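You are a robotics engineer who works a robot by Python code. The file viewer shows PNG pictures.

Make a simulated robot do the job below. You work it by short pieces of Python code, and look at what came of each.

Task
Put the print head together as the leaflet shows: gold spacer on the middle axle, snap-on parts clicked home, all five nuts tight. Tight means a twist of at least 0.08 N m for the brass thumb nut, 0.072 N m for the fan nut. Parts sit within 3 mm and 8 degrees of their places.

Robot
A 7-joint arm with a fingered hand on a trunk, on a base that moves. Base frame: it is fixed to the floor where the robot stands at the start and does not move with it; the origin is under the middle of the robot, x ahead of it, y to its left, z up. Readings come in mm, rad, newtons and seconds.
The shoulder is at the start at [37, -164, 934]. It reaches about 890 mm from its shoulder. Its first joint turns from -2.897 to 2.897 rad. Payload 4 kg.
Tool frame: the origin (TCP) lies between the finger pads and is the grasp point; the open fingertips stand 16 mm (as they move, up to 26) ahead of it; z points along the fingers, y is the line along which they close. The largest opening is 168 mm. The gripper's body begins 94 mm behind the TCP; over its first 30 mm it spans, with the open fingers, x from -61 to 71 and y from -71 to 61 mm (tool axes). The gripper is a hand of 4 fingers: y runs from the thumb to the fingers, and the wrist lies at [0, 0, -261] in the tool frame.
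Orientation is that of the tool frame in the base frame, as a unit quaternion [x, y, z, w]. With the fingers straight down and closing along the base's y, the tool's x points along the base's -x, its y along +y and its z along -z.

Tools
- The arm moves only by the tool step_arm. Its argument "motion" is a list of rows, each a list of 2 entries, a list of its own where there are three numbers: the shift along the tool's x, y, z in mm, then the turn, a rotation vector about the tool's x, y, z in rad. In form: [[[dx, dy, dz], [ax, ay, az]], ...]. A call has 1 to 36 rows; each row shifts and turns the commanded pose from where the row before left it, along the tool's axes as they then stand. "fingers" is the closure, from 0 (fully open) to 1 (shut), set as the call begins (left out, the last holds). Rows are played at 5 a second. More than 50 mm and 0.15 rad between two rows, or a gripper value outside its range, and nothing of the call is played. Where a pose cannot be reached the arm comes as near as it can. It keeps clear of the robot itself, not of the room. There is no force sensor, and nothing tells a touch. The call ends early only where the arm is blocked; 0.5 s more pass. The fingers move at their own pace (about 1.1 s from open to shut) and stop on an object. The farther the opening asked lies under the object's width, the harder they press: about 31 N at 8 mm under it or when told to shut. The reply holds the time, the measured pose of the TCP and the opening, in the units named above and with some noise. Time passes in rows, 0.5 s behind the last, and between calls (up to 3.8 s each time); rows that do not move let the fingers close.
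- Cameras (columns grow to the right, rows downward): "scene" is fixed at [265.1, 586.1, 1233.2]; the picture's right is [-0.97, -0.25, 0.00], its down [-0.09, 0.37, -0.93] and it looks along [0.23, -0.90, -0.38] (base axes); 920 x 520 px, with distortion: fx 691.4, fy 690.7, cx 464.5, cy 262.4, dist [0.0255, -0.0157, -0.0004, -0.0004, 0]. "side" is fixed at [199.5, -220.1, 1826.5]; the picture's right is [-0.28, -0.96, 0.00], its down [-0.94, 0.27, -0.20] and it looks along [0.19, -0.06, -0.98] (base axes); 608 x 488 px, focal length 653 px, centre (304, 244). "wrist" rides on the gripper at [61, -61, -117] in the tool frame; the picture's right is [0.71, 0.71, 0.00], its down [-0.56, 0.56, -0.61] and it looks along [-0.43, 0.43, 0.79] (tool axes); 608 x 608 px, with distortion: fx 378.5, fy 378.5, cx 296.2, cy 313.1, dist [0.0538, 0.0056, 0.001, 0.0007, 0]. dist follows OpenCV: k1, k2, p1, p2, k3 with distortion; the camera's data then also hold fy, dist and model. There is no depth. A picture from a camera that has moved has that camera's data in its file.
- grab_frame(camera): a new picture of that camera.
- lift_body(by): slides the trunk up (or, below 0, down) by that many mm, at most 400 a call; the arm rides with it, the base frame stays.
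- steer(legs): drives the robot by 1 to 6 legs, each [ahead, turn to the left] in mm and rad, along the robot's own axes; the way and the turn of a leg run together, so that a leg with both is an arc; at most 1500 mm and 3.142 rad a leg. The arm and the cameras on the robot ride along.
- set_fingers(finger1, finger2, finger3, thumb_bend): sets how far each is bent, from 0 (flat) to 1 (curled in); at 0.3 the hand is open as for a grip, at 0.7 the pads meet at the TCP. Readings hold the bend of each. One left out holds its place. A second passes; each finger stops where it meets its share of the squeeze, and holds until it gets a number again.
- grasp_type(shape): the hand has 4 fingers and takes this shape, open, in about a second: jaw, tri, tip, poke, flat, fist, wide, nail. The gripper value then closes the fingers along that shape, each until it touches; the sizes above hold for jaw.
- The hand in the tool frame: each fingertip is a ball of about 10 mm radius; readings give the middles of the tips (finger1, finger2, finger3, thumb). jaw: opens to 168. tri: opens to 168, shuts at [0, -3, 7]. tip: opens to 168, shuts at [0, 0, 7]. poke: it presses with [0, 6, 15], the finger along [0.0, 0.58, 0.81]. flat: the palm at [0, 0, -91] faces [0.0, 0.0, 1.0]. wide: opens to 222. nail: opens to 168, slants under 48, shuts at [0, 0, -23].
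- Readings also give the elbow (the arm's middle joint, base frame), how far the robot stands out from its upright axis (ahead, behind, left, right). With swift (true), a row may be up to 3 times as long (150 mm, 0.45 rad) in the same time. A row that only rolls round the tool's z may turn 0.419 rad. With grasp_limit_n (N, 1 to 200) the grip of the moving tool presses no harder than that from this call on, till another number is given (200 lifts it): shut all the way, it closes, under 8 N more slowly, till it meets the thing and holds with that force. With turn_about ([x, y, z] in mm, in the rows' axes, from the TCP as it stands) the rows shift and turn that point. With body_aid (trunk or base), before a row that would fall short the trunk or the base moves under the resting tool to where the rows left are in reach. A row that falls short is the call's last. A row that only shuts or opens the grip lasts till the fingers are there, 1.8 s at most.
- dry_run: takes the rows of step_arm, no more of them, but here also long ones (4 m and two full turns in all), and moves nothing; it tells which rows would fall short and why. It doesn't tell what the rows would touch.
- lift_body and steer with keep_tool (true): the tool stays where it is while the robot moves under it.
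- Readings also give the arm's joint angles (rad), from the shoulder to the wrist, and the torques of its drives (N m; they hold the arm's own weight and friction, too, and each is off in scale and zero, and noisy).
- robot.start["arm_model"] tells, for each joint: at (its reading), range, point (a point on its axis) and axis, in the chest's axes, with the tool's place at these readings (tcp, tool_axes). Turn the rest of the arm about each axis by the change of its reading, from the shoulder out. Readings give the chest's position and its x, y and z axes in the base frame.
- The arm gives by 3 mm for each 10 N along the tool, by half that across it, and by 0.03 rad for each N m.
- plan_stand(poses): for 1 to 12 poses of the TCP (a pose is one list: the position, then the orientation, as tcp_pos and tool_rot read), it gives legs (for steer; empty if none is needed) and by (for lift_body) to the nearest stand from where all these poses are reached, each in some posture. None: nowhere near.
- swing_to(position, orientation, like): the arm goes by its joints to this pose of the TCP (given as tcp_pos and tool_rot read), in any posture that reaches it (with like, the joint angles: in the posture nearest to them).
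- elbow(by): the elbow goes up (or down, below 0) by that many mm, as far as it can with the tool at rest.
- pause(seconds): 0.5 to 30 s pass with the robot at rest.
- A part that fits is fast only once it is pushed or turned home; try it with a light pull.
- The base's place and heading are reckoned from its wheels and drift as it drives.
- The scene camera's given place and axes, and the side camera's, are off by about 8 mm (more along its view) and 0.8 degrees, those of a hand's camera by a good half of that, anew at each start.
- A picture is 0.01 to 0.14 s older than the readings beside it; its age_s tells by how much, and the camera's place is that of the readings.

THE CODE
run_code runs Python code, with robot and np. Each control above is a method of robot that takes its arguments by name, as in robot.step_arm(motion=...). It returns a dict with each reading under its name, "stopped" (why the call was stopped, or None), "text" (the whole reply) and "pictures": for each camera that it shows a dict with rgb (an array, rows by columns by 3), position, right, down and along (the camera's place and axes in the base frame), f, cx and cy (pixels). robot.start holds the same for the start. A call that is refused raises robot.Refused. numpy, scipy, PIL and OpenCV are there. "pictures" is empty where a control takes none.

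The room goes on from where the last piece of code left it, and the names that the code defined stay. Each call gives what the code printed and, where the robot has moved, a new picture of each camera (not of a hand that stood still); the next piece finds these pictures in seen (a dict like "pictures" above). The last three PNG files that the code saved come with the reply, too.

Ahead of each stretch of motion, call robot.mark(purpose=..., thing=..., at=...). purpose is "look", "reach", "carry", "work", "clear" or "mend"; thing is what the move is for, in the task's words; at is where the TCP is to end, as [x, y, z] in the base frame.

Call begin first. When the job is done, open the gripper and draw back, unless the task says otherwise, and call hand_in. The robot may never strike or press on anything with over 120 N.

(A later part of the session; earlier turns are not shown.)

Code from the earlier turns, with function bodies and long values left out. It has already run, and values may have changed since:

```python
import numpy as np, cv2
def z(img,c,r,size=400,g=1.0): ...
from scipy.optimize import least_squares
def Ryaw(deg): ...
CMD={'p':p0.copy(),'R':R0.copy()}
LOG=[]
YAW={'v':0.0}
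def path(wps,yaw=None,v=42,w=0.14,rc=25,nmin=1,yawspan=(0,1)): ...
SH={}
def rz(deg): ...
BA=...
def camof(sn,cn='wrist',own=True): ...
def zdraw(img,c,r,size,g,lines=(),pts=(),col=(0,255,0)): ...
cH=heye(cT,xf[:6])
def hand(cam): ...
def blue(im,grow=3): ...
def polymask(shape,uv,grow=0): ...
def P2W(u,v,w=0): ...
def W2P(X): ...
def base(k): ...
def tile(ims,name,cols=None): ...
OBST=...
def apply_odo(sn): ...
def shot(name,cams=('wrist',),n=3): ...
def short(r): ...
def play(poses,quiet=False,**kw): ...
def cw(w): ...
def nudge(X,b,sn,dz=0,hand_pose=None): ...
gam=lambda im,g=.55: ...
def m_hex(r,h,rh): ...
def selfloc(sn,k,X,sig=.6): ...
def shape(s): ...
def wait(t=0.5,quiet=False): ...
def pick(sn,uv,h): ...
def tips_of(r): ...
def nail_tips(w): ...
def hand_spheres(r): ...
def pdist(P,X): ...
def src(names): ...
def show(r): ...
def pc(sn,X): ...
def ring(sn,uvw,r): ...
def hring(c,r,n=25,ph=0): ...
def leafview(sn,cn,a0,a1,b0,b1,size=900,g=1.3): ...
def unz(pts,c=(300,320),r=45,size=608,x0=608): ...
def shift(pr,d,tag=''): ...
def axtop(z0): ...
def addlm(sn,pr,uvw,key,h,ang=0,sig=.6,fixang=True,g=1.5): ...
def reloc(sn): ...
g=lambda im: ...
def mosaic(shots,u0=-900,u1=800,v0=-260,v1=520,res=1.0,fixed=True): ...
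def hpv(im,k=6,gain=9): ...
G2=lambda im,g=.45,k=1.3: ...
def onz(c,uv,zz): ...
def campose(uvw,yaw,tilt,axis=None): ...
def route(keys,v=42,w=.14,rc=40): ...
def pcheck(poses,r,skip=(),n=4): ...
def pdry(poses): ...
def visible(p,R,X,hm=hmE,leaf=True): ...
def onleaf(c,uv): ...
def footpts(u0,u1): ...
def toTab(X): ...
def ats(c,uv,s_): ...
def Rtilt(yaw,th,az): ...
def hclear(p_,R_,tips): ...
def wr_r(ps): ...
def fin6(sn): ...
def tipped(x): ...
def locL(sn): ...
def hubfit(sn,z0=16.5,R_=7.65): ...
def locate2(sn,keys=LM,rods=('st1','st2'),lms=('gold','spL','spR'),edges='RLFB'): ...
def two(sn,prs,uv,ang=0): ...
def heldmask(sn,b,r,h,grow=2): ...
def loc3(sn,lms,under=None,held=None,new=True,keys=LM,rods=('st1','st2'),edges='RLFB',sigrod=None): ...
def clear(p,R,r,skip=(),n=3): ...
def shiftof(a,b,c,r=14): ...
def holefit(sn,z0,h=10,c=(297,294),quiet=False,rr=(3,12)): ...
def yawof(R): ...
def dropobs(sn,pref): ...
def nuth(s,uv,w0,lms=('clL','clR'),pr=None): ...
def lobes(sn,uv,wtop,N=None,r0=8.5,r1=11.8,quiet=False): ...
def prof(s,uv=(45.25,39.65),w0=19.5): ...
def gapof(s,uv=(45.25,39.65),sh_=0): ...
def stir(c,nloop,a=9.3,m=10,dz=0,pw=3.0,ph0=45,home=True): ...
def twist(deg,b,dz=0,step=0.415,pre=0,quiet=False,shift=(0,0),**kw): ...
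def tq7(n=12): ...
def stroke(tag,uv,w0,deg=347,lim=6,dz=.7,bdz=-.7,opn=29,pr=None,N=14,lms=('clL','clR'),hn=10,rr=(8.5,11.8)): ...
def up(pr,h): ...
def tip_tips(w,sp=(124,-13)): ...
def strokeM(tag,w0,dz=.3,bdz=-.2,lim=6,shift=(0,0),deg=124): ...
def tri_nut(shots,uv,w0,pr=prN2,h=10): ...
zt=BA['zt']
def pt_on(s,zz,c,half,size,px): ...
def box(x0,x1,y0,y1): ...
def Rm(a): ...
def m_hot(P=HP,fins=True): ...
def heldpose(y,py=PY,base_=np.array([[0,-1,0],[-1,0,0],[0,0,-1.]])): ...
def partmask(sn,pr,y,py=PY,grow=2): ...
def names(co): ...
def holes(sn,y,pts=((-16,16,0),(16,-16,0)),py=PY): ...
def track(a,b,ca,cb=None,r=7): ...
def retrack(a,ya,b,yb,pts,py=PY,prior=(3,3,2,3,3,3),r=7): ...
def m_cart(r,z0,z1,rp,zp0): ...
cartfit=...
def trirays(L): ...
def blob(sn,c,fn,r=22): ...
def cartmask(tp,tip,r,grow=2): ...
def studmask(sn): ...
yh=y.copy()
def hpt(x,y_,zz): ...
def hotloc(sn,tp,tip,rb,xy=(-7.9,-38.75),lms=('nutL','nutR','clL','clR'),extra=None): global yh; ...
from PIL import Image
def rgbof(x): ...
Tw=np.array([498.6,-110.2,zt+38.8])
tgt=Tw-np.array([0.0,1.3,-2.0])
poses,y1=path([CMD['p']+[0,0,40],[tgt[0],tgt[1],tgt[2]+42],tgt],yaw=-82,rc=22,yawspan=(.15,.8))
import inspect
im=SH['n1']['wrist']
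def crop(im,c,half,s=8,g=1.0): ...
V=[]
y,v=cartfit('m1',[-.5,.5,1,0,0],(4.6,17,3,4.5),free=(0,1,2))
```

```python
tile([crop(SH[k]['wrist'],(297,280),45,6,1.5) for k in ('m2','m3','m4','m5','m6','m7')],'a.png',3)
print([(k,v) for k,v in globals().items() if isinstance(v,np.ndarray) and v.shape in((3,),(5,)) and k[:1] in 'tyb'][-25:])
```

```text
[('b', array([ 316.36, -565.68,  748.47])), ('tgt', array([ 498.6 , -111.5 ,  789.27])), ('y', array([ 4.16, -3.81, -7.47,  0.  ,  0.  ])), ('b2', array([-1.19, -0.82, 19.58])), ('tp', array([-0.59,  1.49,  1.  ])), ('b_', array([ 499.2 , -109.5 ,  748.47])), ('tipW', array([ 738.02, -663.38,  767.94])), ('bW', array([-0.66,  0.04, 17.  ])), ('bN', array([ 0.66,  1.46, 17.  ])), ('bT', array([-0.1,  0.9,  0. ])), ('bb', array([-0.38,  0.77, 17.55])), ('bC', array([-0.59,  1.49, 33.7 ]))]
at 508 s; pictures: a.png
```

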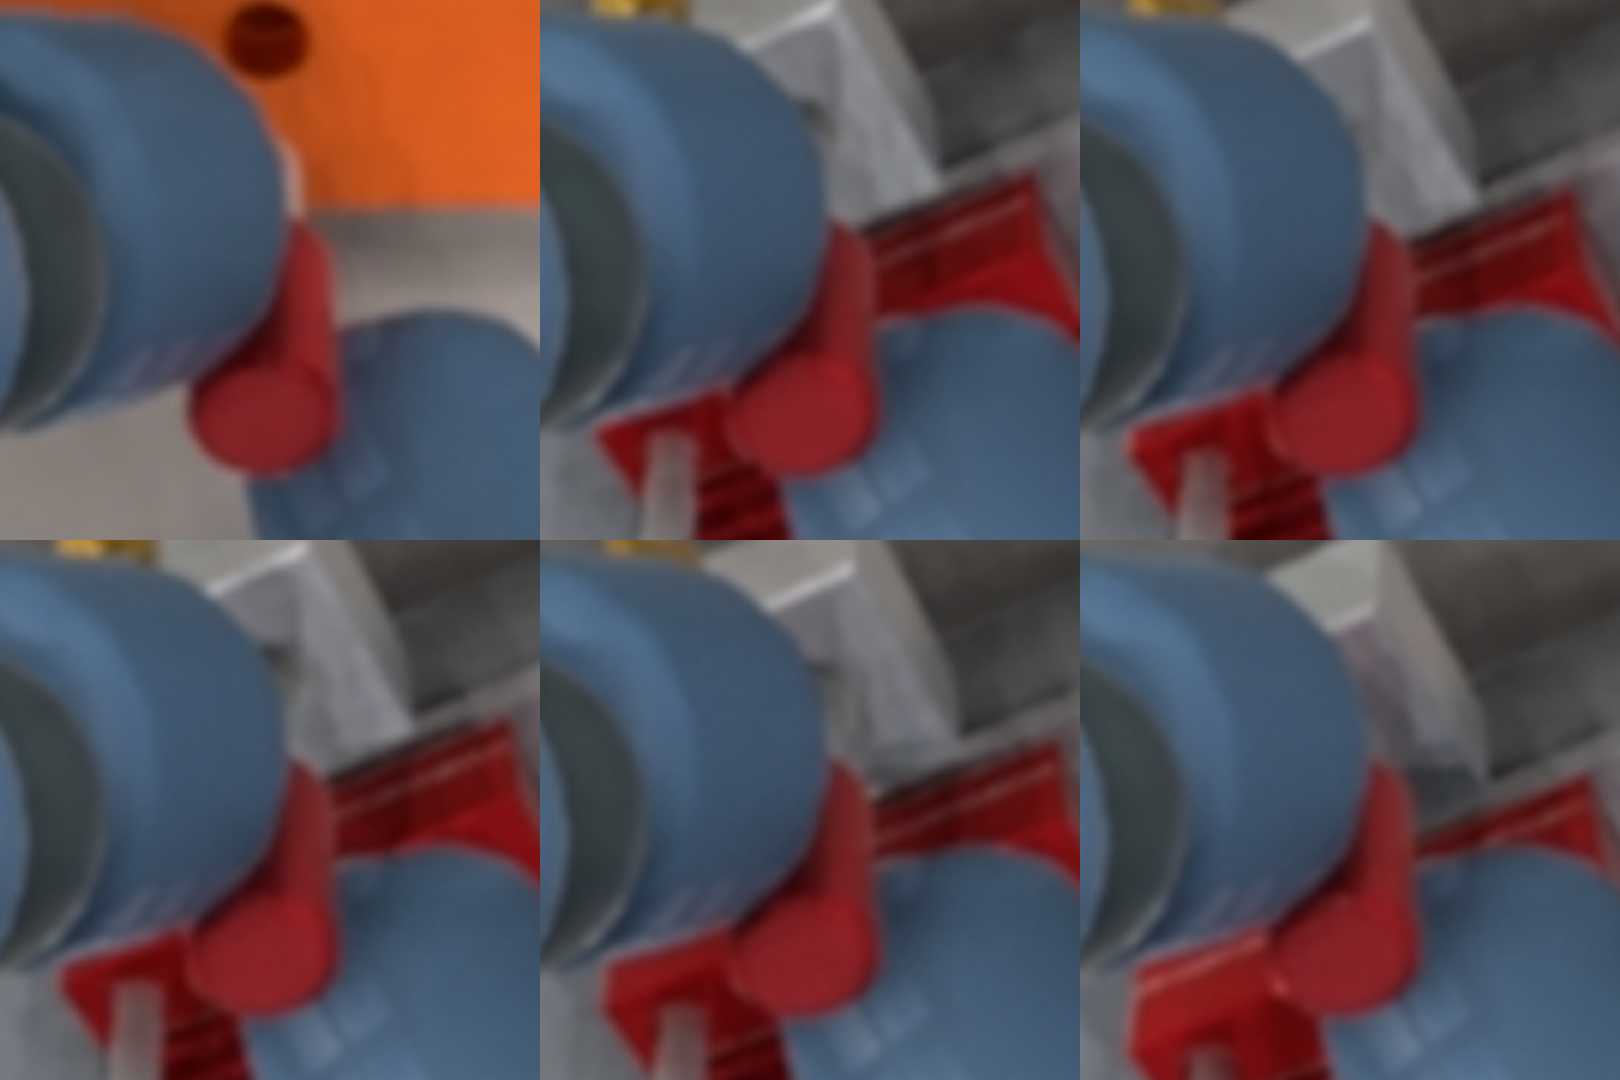

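```python
robot.mark(purpose='carry',thing='thermistor',at=[float(v) for v in CMD['p']+[0,0,28]])
p0=CMD['p']+CMD['R']@np.array([-0.7,0.5,-0.3]); R=CMD['R']
poses=[(p0,R)]*2+[(p0+[0,0,d],R) for d in (0,4,11,19,25,28)]
r=play(poses,fingers=1.0,grasp_limit_n=7)
shot('n2')
tile([crop(SH[k]['wrist'],(297,275),45,8,1.5) for k in ('n1','n2')],'a.png',3)
```

```text
t 511.3 stopped None tcp [ 497.8 -112.3  815.6] d [-1.4 -0.2 -2. ] w 3.9 bend [0.26, 0.69, 0.23, 0.69] 
   tips [[98.9, -0.5, 3.3], [0.0, 11.6, 7.7], [-102.5, -0.2, 3.4], [-0.1, -10.3, 6.2]] tq [0.23, 0.07, -10.0, -5.18, 0.0, -0.05, -0.02]
at 511 s; pictures: scene, wrist, side, a.png
```

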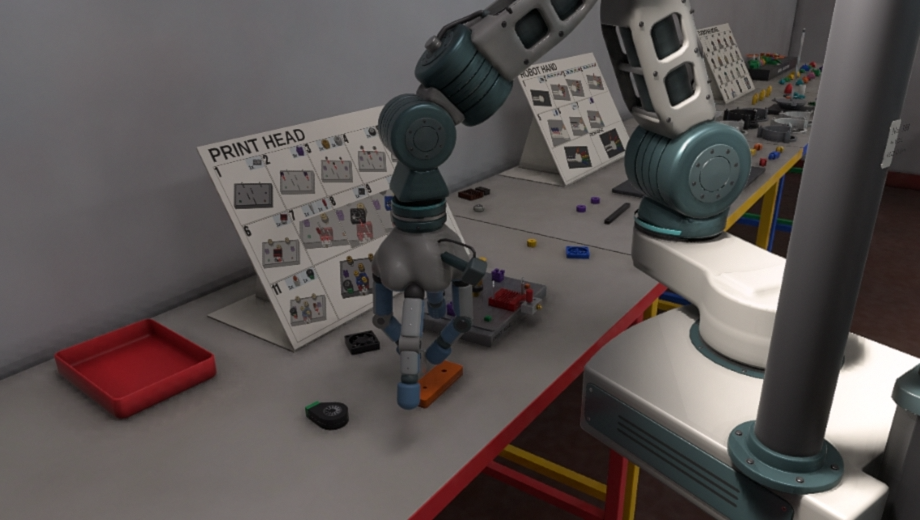

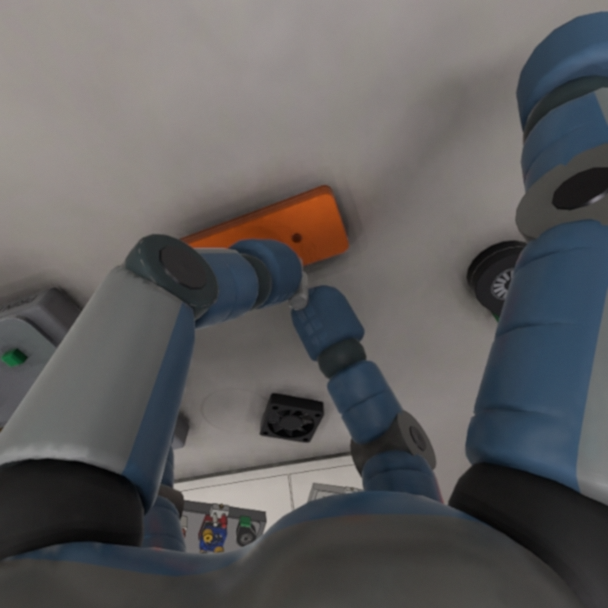

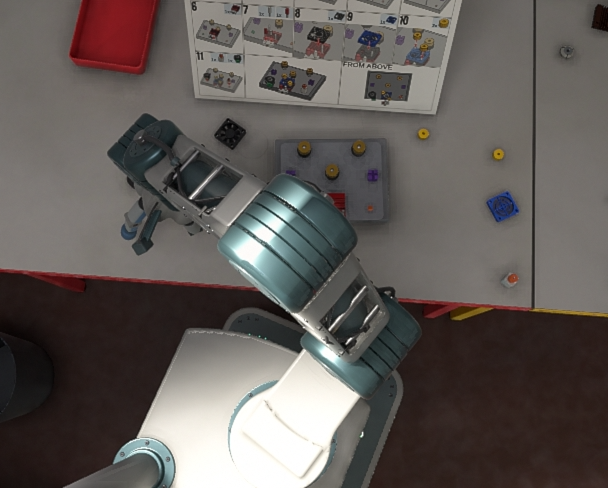

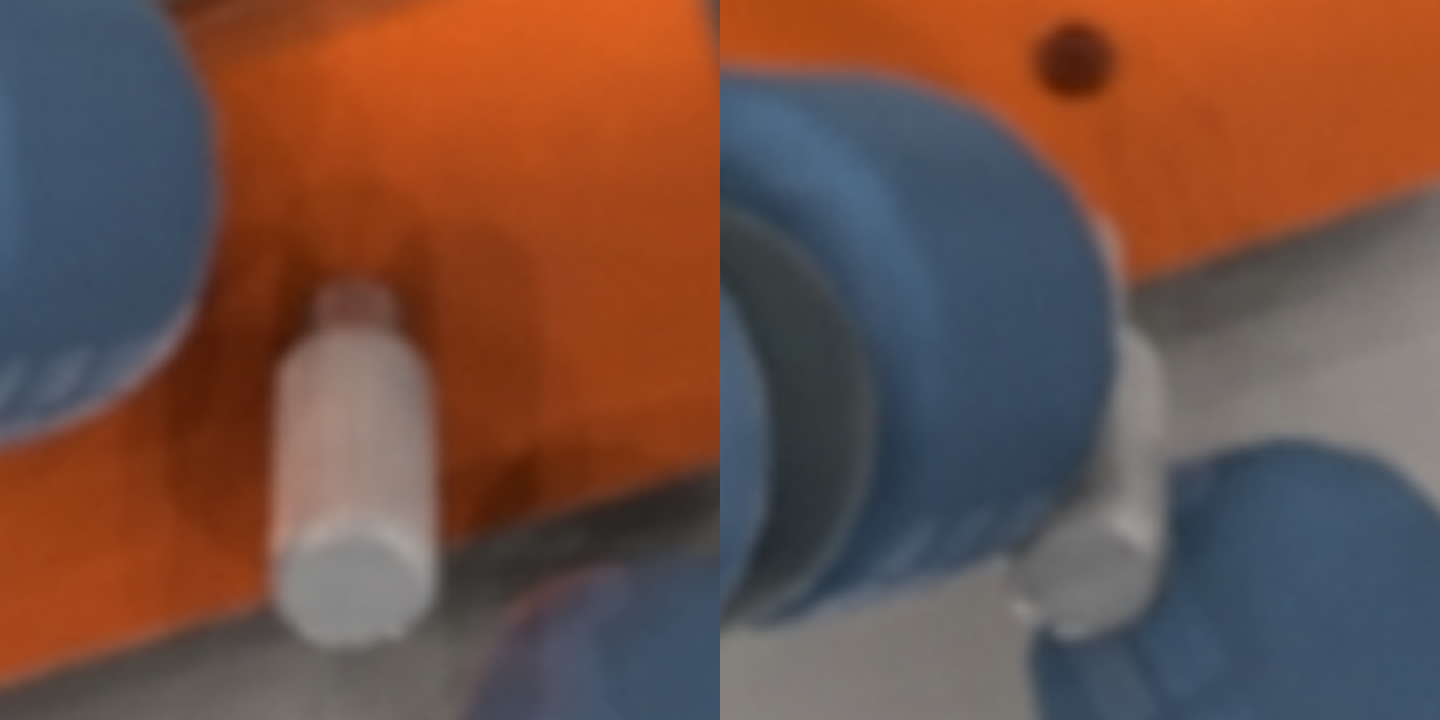

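```python
from scipy.ndimage import map_coordinates, gaussian_filter, gaussian_filter1d
def redge(sn,y,x0,x1,ch,sign):
    f=SH[sn]['wrist']['f32']; xs=np.arange(x0,x1,.05); pr_=sum(c*map_coordinates(f[...,k],[np.full_like(xs,y),xs],order=3) for k,c in enumerate(ch)); g=sign*np.gradient(gaussian_filter1d(pr_,6)); j=g.argmax(); return xs[j],g[j]*20
def lat(px,zz): X=onz(cH,px,zz); return (X[0]+X[1])/2**.5
def zrow(y,b=(-.3,1.8)):
    zs=np.arange(-5,60,.1); ys=np.array([cH.proj(np.array([*b,q]))[1] for q in zs]); return zs[abs(ys-y).argmin()]
print('n2 pin right')
for y in (258,259,260,261,262,263,264): x,g=redge('n2',y,298,307,(1,0,-1),1); print(y,round(x,2),round(g,1),'z',zrow(y).round(1),'s',lat((x,y),zrow(y)).round(2))
print('n2 body right')
for y in (276,278,280,290,293,296,299): x,g=redge('n2',y,303,312,(1,1,1) if y<285 else (1,0,0),-1); print(y,round(x,2),round(g,1),'z',zrow(y).round(1),'s',lat((x,y),zrow(y)).round(2))
print('n1 body')
for y in (279,283,287,291,295):
    xr,g=redge('n1',y,302,311,(0,0,1),-1); xl,g2=redge('n1',y,281,290,(0,0,1),1); zz=zrow(y,(-1.2,2.2)); a,b_=lat((xl,y),zz),lat((xr,y),zz); print(y,zz.round(1),'mid',((a+b_)/2).round(2),'dia',(b_-a).round(2))
print('n1 pin')
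for y in (267,268,269,270):
    xr,g=redge('n1',y,298,304,(0,0,1),-1); xl,g2=redge('n1',y,288,294,(0,0,1),1); zz=zrow(y,(-1.2,2.2)); a,b_=lat((xl,y),zz),lat((xr,y),zz); print(y,zz.round(1),'mid',((a+b_)/2).round(2),'dia',(b_-a).round(2))
print('m2 pin right')
for y in (262,263,264,265,266,267): x,g=redge('m2',y,299,308,(1,0,-1),1); print(y,round(x,2),round(g,1),'z',zrow(y).round(1),'s',lat((x,y),zrow(y)).round(2))
for y in (290,293,296,299): x,g=redge('m2',y,303,312,(1,0,0),-1); print(y,round(x,2),round(g,1),'z',zrow(y).round(1),'s',lat((x,y),zrow(y)).round(2))
for zz in (2.5,3,3.5,4): print(onz(cH,(297.4,301.25),zz))
```

```text
n2 pin right
258 298.7 16.8 z 36.1 s 1.88
259 301.1 16.6 z 35.2 s 2.97
260 301.3 18.7 z 34.3 s 3.05
261 301.45 20.3 z 33.4 s 3.1
262 301.35 21.7 z 32.6 s 3.05
263 300.95 21.8 z 31.7 s 2.86
264 301.4 20.7 z 30.8 s 3.05
n2 body right
276 306.95 29.7 z 21.0 s 5.28
278 307.35 27.1 z 19.5 s 5.42
280 307.35 24.2 z 17.9 s 5.38
290 307.7 15.8 z 10.6 s 5.33
293 307.7 18.9 z 8.5 s 5.28
296 307.6 23.3 z 6.5 s 5.18
299 307.35 17.4 z 4.5 s 5.03
n1 body
279 20.1 mid 0.7 dia 8.27
283 17.1 mid 0.73 dia 8.44
287 14.1 mid 0.71 dia 8.42
291 11.2 mid 0.72 dia 8.36
295 8.4 mid 0.7 dia 8.3
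n1 pin
267 29.8 mid 0.68 dia 4.24
268 28.9 mid 0.79 dia 4.53
269 28.1 mid 0.81 dia 4.74
270 27.3 mid 0.91 dia 4.72
m2 pin right
262 299.8 18.9 z 32.6 s 2.35
263 299.8 19.5 z 31.7 s 2.34
264 299.9 19.4 z 30.8 s 2.38
265 300.6 18.8 z 30.0 s 2.68
266 300.75 18.9 z 29.1 s 2.74
267 301.05 18.7 z 28.3 s 2.86
290 309.1 10.4 z 10.6 s 5.9
293 308.4 14.7 z 8.5 s 5.56
296 308.5 15.5 z 6.5 s 5.54
299 308.7 13.3 z 4.5 s 5.56
[0.01 1.57 2.5 ]
[-0.26  1.84  3.  ]
[-0.52  2.1   3.5 ]
[-0.78  2.37  4.  ]
at 511 s; pictures: none, as the robot has not moved
```

```python
tpW=np.array([0.0,1.55,2.5]); bTh=np.array([-0.1,1.5,35.0])
print('yh',yh, 'hole by last fit',yh[:2]+rz(yh[3])[:2,:2]@[9.12,-38.75])
Rt=Ryaw(-82); H=P2W(9.6,-93.5,11.7+5.5); tgt=H-Rt@bTh-np.array([0.0,1.0,-2.0])
poses,y1=path([[CMD['p'][0]-10,CMD['p'][1]-30,tgt[2]+33],tgt+[0,0,33],tgt],yaw=-82,rc=18)
tp_=tip_tips(8,(100,3))
print(tgt,len(poses),pcheck(poses,tp_,skip=('white',)))
print([ (W2P(p+R@bTh)).round().tolist() for p,R in poses])
print(pdry(poses))
robot.mark(purpose='carry',thing='thermistor',at=[float(v) for v in tgt])
r=play(poses); YAW['v']=y1
OBST.pop('white',None)
shot('n3')
tile([crop(SH[k]['wrist'],(297,275),60,6,1.5) for k in ('n2','n3')],'a.png',3)
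```

```text
yh [  0.31 -54.6    0.     0.63   0.     0.  ] hole by last fit [  9.85 -93.25]
[ 399.99 -335.79  827.2 ] 9 [(2.2, 'st2'), (4.5, 'redM'), (21.2, 'sinkM'), (29.5, 'st1')]
[[-222.0, -59.0, 23.0], [-201.0, -60.0, 47.0], [-162.0, -66.0, 52.0], [-122.0, -72.0, 52.0], [-83.0, -78.0, 52.0], [-43.0, -85.0, 52.0], [-3.0, -91.0, 52.0], [11.0, -93.0, 33.0], [11.0, -93.0, 19.0]]
every row is in reach
t 513.5 stopped None tcp [ 398.3 -338.3  826.2] d [-1.7 -2.5 -1. ] w 4.2 bend [0.27, 0.69, 0.27, 0.69] 
   tips [[97.6, 0.7, 4.7], [0.0, 11.6, 7.7], [-97.5, -0.7, 5.2], [-0.1, -10.3, 6.2]] tq [0.93, -0.3, -6.79, -4.64, 0.16, -0.06, 0.03]
at 513 s; pictures: scene, wrist, side, a.png
```

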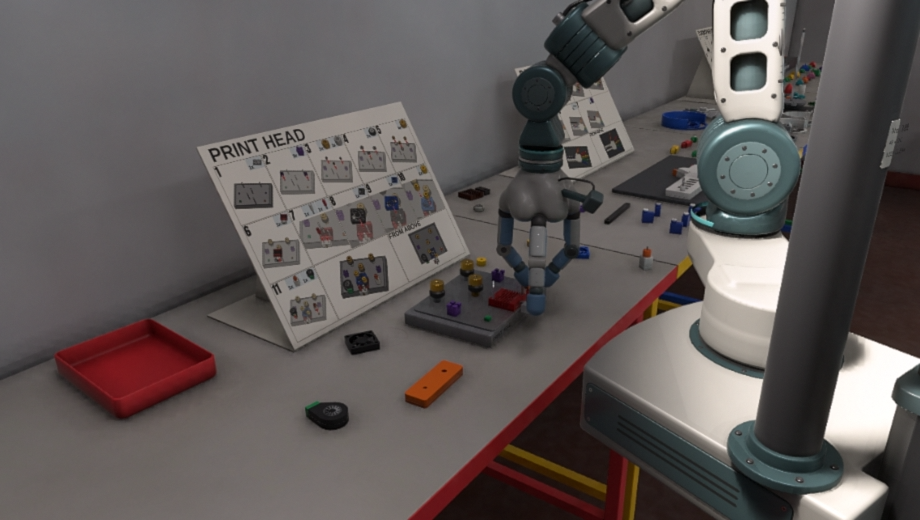

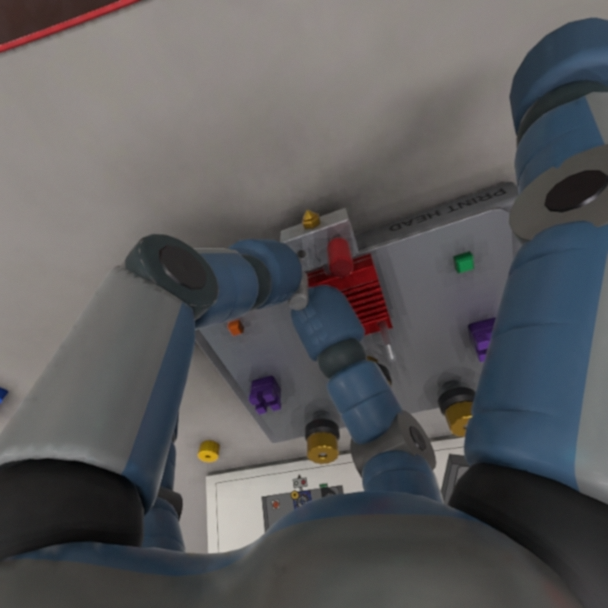

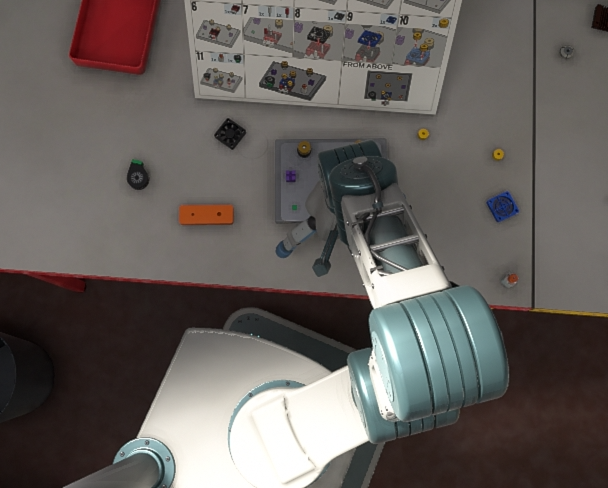

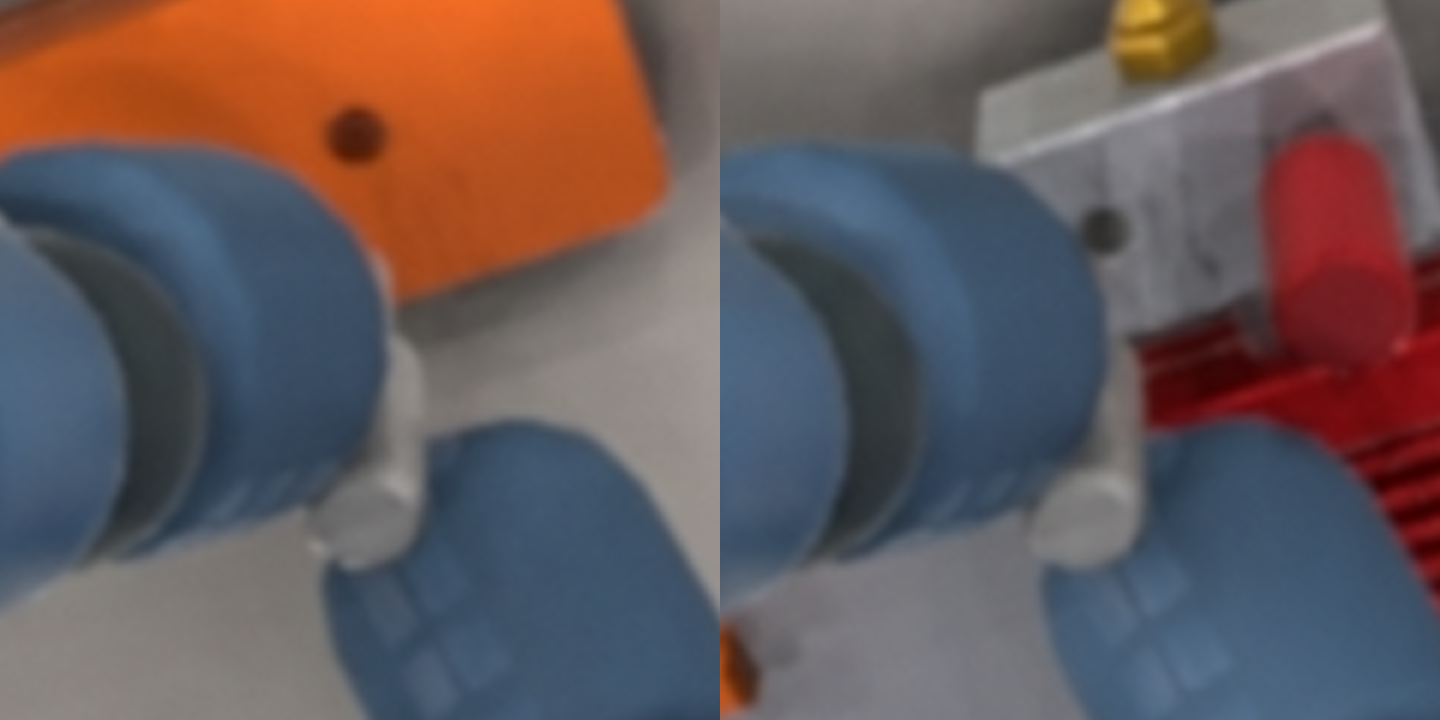

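```python
def redmask(sn,g=2): return polymask((608,608,3),np.vstack([ring(sn,(-7.4,-93.6,12),3.2),ring(sn,(-7.4,-93.6,17),4.9),ring(sn,(-7.4,-93.6,34.5),4.9)]),g)
p,R,V=loc3('n3',('nutL','nutR','clL','clR'),None,None,new=False,rods=(),edges='RLB')
hole,v=hotloc('n3',tpW,bTh,4.1,xy=(9.12,-38.75),extra=redmask('n3'))
def darkspot(sn,c,r=7):
    f=SH[sn]['wrist']['f32'].mean(-1); yy,xx=np.mgrid[int(c[1])-r:int(c[1])+r+1,int(c[0])-r:int(c[0])+r+1]; W=f[yy,xx]; ok=~blue(SH[sn]['wrist'],1)[yy,xx]
    from scipy.special import erf
    def m(x): d=np.hypot(xx-x[0],(yy-x[1])/x[5]); return x[3]-(x[3]-x[4])*.5*(1-erf((d-x[2])/1.3))
    so=least_squares(lambda x:((m(x)-W)[ok]),[c[0],c[1],4,W.max(),W.min(),.9],loss='soft_l1',f_scale=4); return so.x
x=darkspot('n3',(301,253.3)); print(x)
c=camof('n3'); p,R=hand(c); Xh=onz(c,x[:2],773+11.7); print('hole direct',W2P(Xh),'in hand',(Xh-p)@R,'nudge',nudge(Xh,bTh,'n3'))
for k in ('n2','n3'):
    print(k,[round(lat((redge(k,y,303,312,(1,0,0),-1)[0],y),zrow(y)),2) for y in (290,293,296,299)])
print('n3 body vs red',[round(lat((redge('n3',y,303,312,(0,1,1),-1)[0],y),zrow(y)),2) for y in (276,278,280,282)],'n2',[round(lat((redge('n2',y,303,312,(0,1,1),-1)[0],y),zrow(y)),2) for y in (276,278,280,282)])
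print('top shift',track('n2','n3',np.array([297.4,301.25]))-[297.4,301.25])
tile([v]+V,'a.png')
```

```text
n3 hand [ 399.23 -336.01  824.63] off [-0.76 -0.22 -2.58] tilt [-3. -5.] {'orange': [-0.3, 0.6], 'green': [0.1, 0.0], 'axL@12': [-0.6, 1.8], 'axR@12': [-0.6, -0.1], 'purpL': [0.6, -0.4], 'purpR': [-0.3, -0.2]}
n3 hand [ 399.22 -335.98  824.63] off [-0.77 -0.19 -2.57] tilt [-3. -5.] {'orange': [-0.3, 0.7], 'green': [0.1, 0.0], 'axL@12': [-0.7, 1.5], 'axR@12': [-0.5, -0.1], 'purpL': [0.5, -0.4], 'purpR': [-0.4, -0.2]}
n3 wrist uvw [  0.47 -54.38   0.  ] yaw/tilt [0.23 0.   0.  ] sd [0.07 0.04 0.17] rms 9.5
hole [  9.75 -93.09] tip [ 11.17 -93.97  16.62] nudge [ 1.23  1.13 -4.92]
[300.46 253.57   3.97  76.13  34.43   1.06]
hole direct [  9.66 -93.14  11.7 ] in hand [ 0.97  2.89 39.92] nudge [ 1.21  1.23 -4.93]
n2 [np.float64(5.33), np.float64(5.28), np.float64(5.18), np.float64(5.03)]
n3 [np.float64(5.19), np.float64(5.22), np.float64(5.16), np.float64(4.94)]
n3 body vs red [np.float64(5.31), np.float64(5.42), np.float64(5.4), np.float64(5.46)] n2 [np.float64(5.28), np.float64(5.4), np.float64(5.38), np.float64(5.32)]
top shift [-0.1  0.3]
at 513 s; pictures: a.png
```

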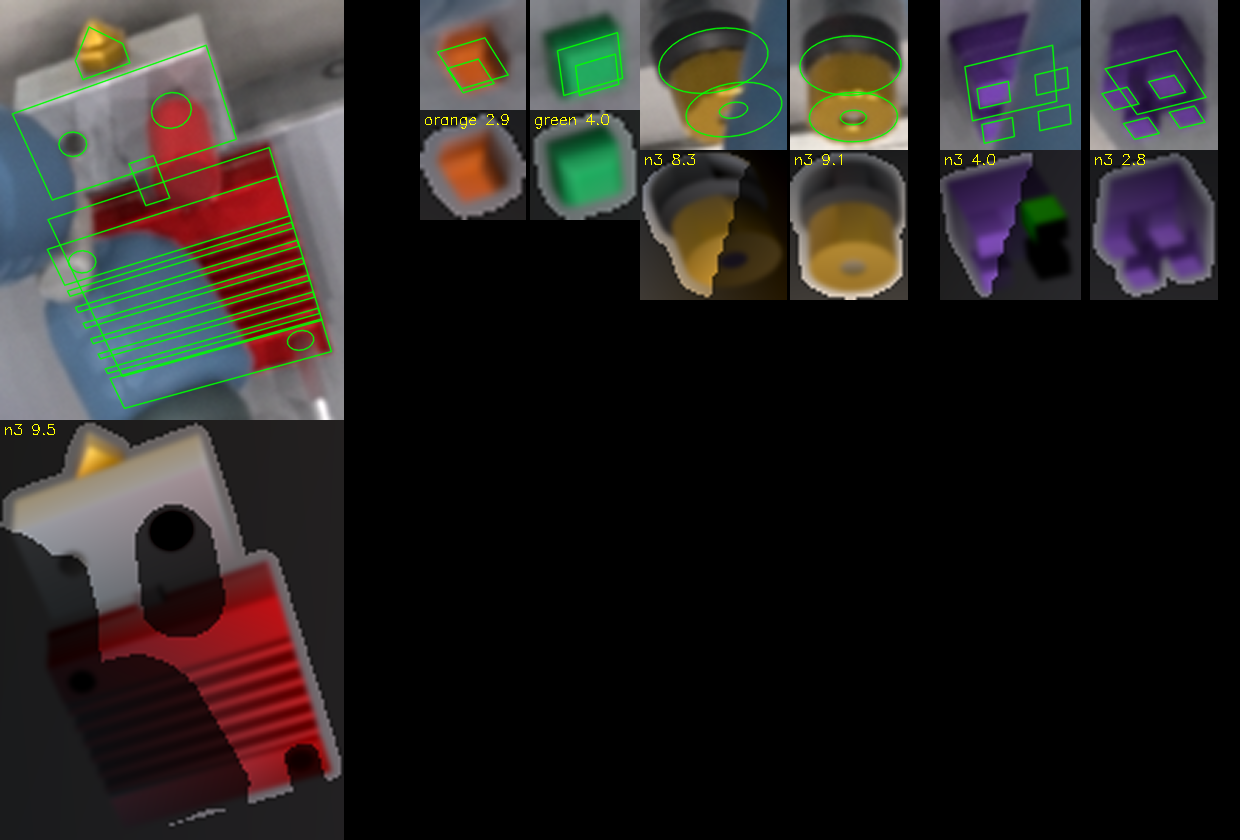

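```python
tgt=CMD['p']+np.array([1.25,1.2,-3.2])
robot.mark(purpose='work',thing='thermistor',at=[float(v) for v in tgt-[0,0,11]])
r=play([(CMD['p']+(tgt-CMD['p'])*a,CMD['R']) for a in (.6,1)])
shot('n4')
hole,v=hotloc('n4',tpW,bTh,4.1,xy=(9.12,-38.75),extra=redmask('n4'))
print('top shift',track('n2','n4',np.array([297.4,301.25]))-[297.4,301.25])
tile([crop(SH[k]['wrist'],(300,275),45,8,1.5) for k in ('n3','n4')],'a.png',3)
```

```text
t 514.1 stopped None tcp [ 400.6 -335.8  823.8] d [-0.6 -1.2 -0.2] w 4.2 bend [0.27, 0.69, 0.27, 0.69] 
   tips [[97.6, 0.7, 4.7], [0.0, 11.6, 7.7], [-97.5, -0.7, 5.2], [-0.1, -10.3, 6.2]] tq [0.36, -0.15, -6.44, -4.73, 0.06, -0.06, 0.03]
n4 hand [ 400.24 -333.6   822.18] off [-1.    0.99 -1.82] tilt [-1. -5.] {'orange': [-0.3, 0.7], 'green': [-0.1, 0.1], 'axL@12': [-0.8, 0.8], 'axR@12': [-0.3, -0.0], 'purpL': [0.6, -0.3], 'purpR': [0.0, -0.0]}
n4 wrist uvw [  0.72 -54.63   0.  ] yaw/tilt [-0.35  0.    0.  ] sd [0.08 0.06 0.19] rms 10.4
hole [  9.6  -93.44] tip [  8.56 -93.57  14.18] nudge [-0.16 -1.04 -2.48]
top shift [0.09 0.32]
at 514 s; pictures: scene, wrist, side, a.png
```

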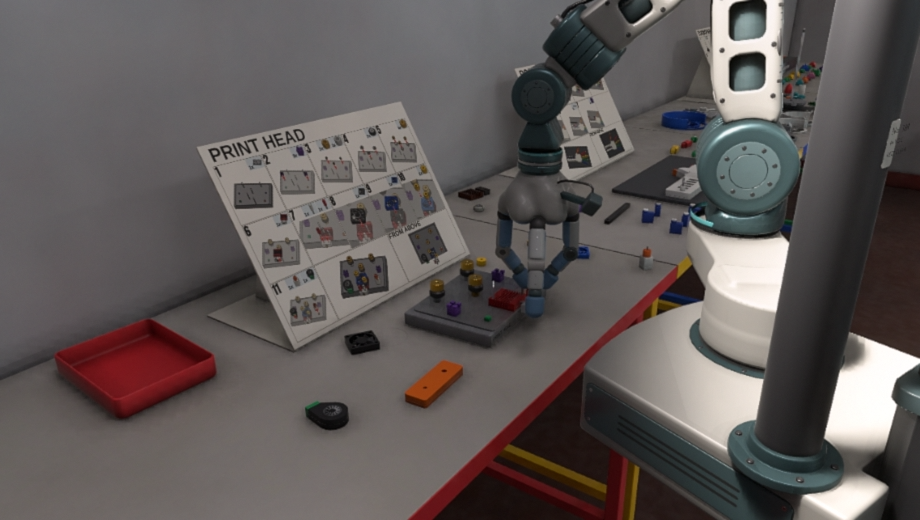

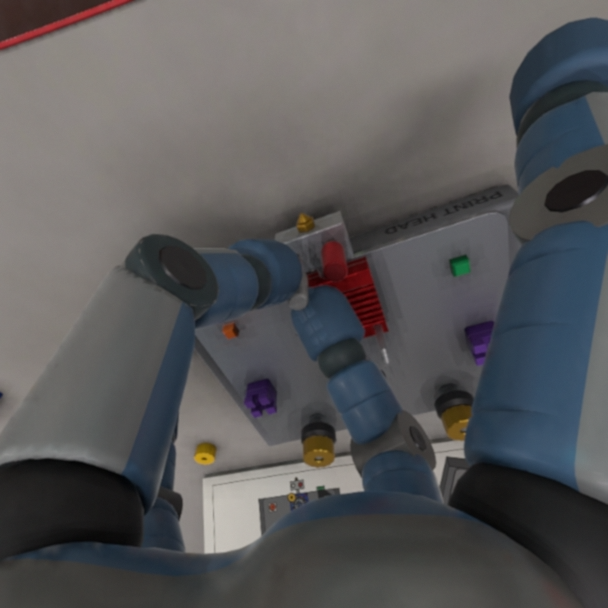

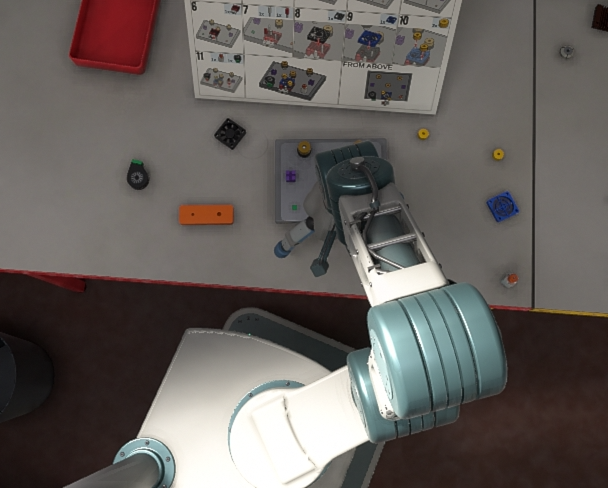

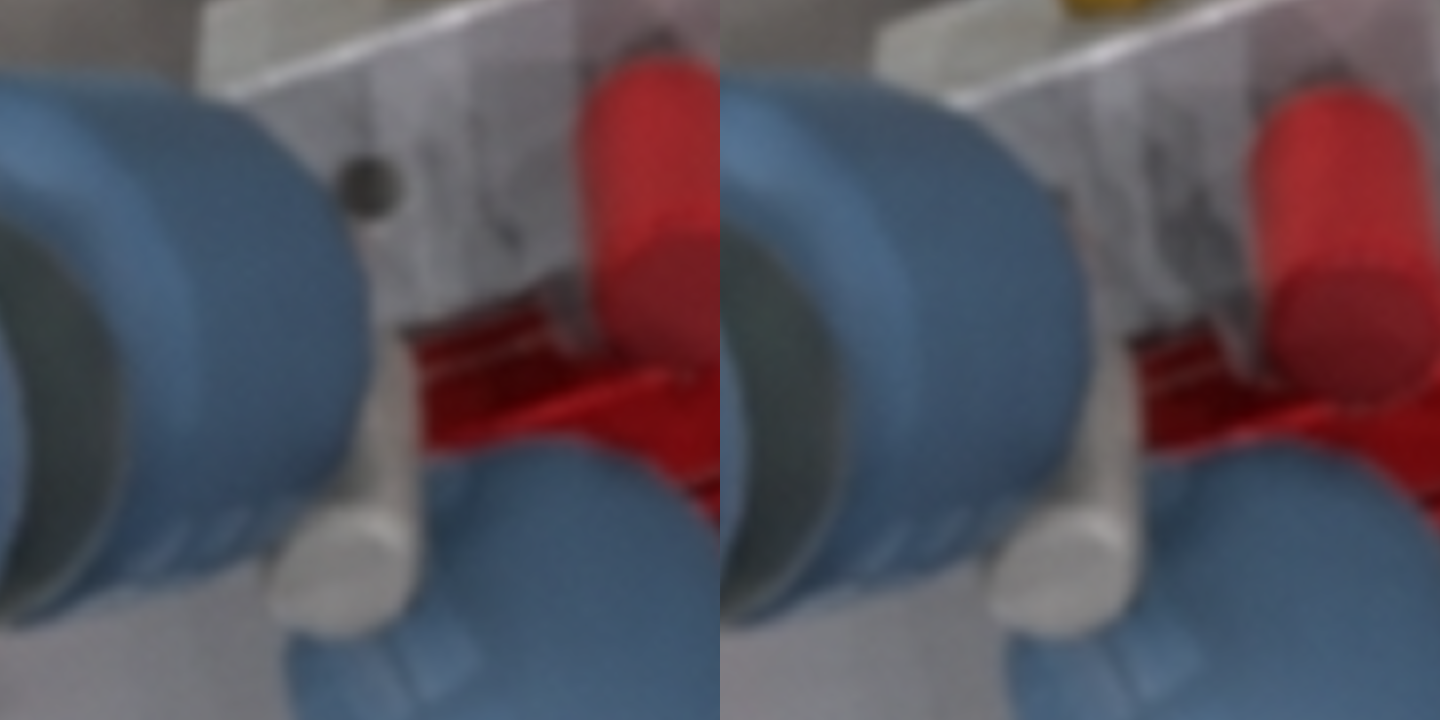

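```python
tgt=CMD['p']+np.array([0.0,-1.15,-1.3])
r=play([(tgt,CMD['R'])])
shot('n5')
hole,v=hotloc('n5',tpW,bTh,4.1,xy=(9.12,-38.75),extra=redmask('n5'))
print('top shift',track('n2','n5',np.array([297.4,301.25]))-[297.4,301.25])
tile([crop(SH[k]['wrist'],(300,275),45,8,1.5) for k in ('n4','n5')],'a.png',3)
```

```text
t 514.6 stopped None tcp [ 398.7 -335.9  821.7] d [-2.5 -0.2 -1. ] w 4.2 bend [0.27, 0.69, 0.27, 0.69] 
   tips [[97.6, 0.7, 4.7], [0.0, 11.6, 7.7], [-97.5, -0.7, 5.2], [-0.1, -10.3, 6.2]] tq [0.35, 0.15, -6.54, -4.49, 0.0, -0.06, -0.01]
n5 hand [ 400.42 -333.49  820.2 ] off [-0.82  2.25 -2.5 ] tilt [-2. -6.] {'orange': [-0.5, 0.6], 'green': [0.0, 0.2], 'axL@12': [-0.8, 1.5], 'axR@12': [-0.4, 0.0], 'purpL': [0.4, -0.2], 'purpR': [-0.1, -0.1]}
n5 wrist uvw [  0.63 -54.67   0.  ] yaw/tilt [-0.48  0.    0.  ] sd [0.08 0.05 0.17] rms 9.9
hole [  9.43 -93.49] tip [  8.46 -93.43  12.19] nudge [-0.32 -0.91 -0.49]
top shift [-0.    0.37]
at 515 s; pictures: scene, wrist, side, a.png
```

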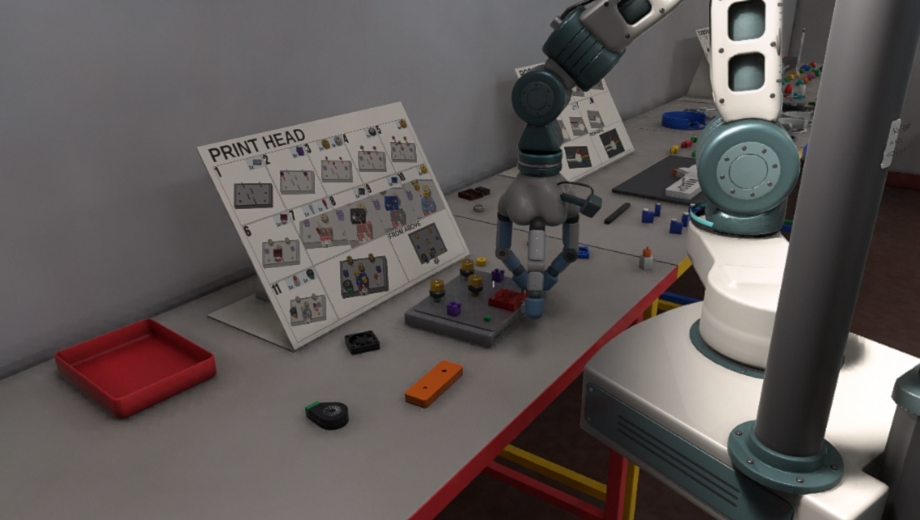

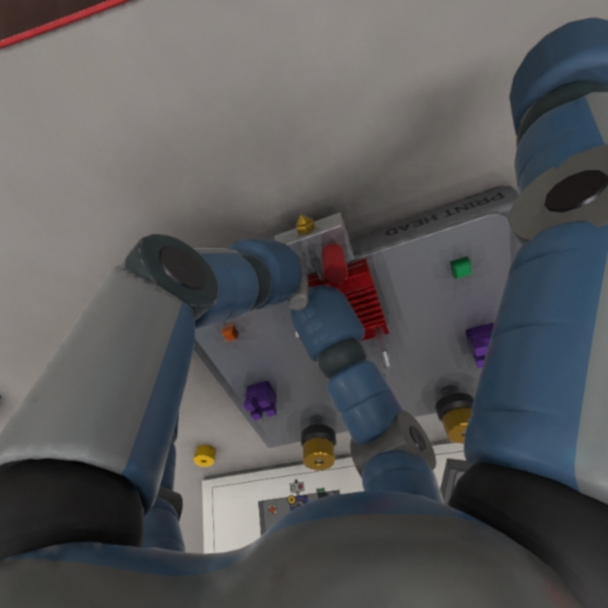

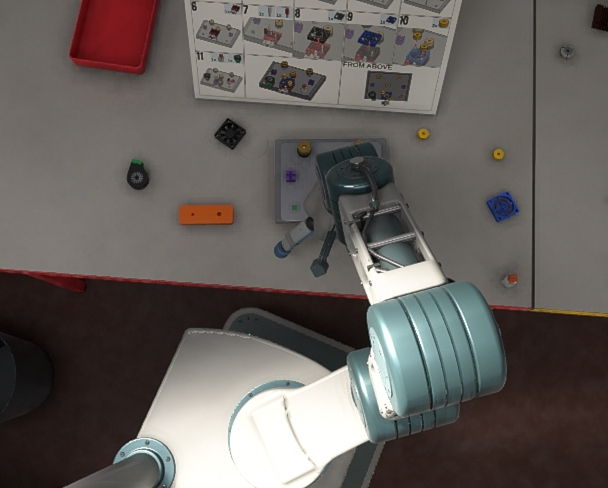

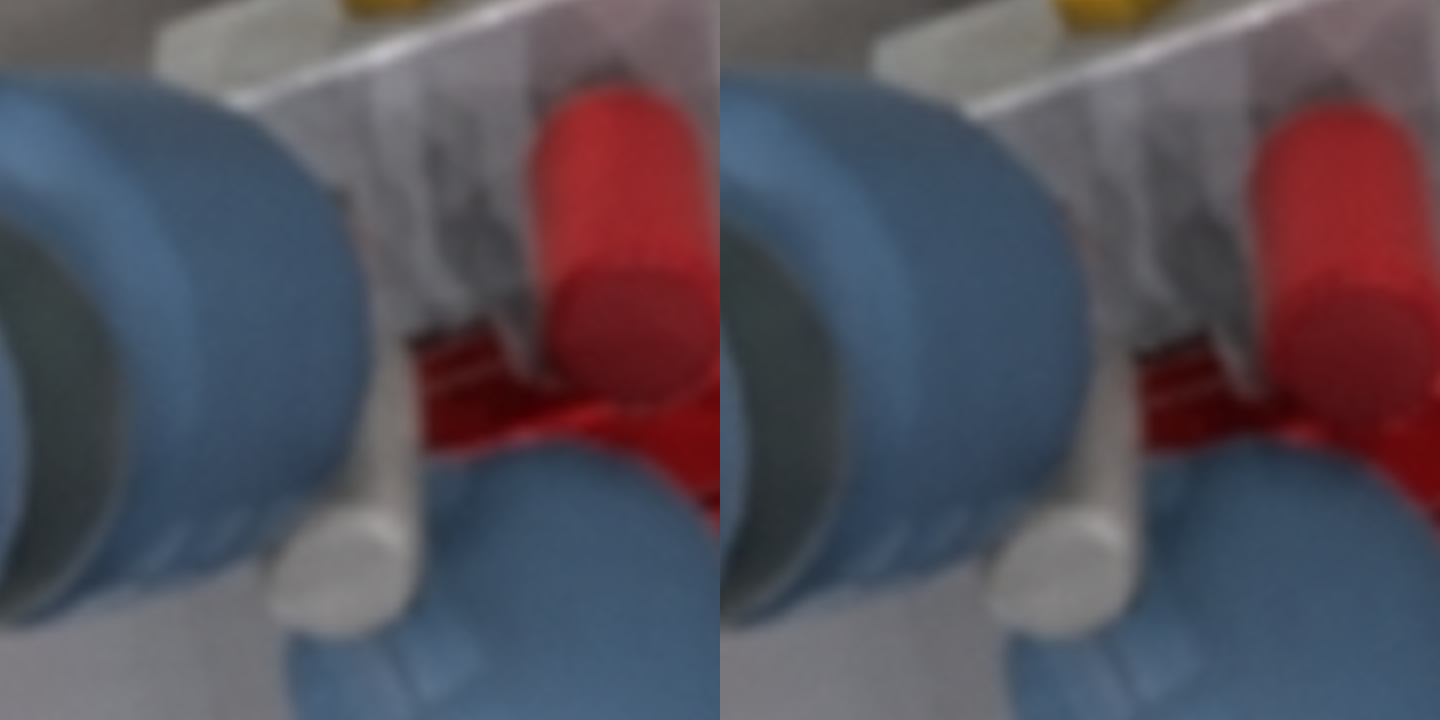

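```python
tgt=CMD['p']+np.array([-0.1,-1.05,0.2])
r=play([(tgt,CMD['R'])])
shot('n6')
hole,v=hotloc('n6',tpW,bTh,4.1,xy=(9.12,-38.75),extra=redmask('n6'))
print('top shift',track('n2','n6',np.array([297.4,301.25]))-[297.4,301.25])
# hole carried over from n3 by features of the hotend
def carry_hole(sn):
    c3=camof('n3'); c=camof(sn); out=[]
    for nm,uvw in (('nozzle',(0.6,-106,9)),('corner',(16.5,-102,11.7)),('corner2',(-15.5,-102,11.7))):
        X=P2W(*uvw); a=c3.proj(X); b=track('n3',sn,a,c.proj(X),r=7); out.append(W2P(onz(c,b,X[2]))[:2]-uvw[:2])
    return np.round(out,2)
print(carry_hole('n6'))
tile([crop(SH[k]['wrist'],(300,275),45,8,1.5) for k in ('n5','n6')],'a.png',3)
```

```text
t 515.0 stopped None tcp [ 399.5 -337.5  821.1] d [-1.6 -0.7 -1.8] w 4.2 bend [0.27, 0.69, 0.27, 0.69] 
   tips [[97.6, 0.7, 4.7], [0.0, 11.6, 7.7], [-97.5, -0.7, 5.2], [-0.1, -10.3, 6.2]] tq [0.97, 0.3, -6.42, -4.98, -0.04, -0.01, -0.04]
n6 hand [ 400.56 -334.43  820.09] off [-0.58  2.36 -2.81] tilt [-1. -5.] {'orange': [-0.4, 0.6], 'green': [-0.1, 0.1], 'axL@12': [-0.6, 1.6], 'axR@12': [-0.3, 0.1], 'purpL': [0.4, -0.5], 'purpR': [-0.0, -0.0]}
n6 wrist uvw [  0.48 -54.59   0.  ] yaw/tilt [-0.51  0.    0.  ] sd [0.08 0.06 0.17] rms 10.4
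hole [  9.25 -93.43] tip [  9.29 -93.04  12.09] nudge [-0.36  0.14 -0.39]
top shift [0.   0.29]
[[ 0.02 -0.09]
 [-0.71 -1.15]
 [-0.16 -0.12]]
at 515 s; pictures: scene, wrist, side, a.png
```

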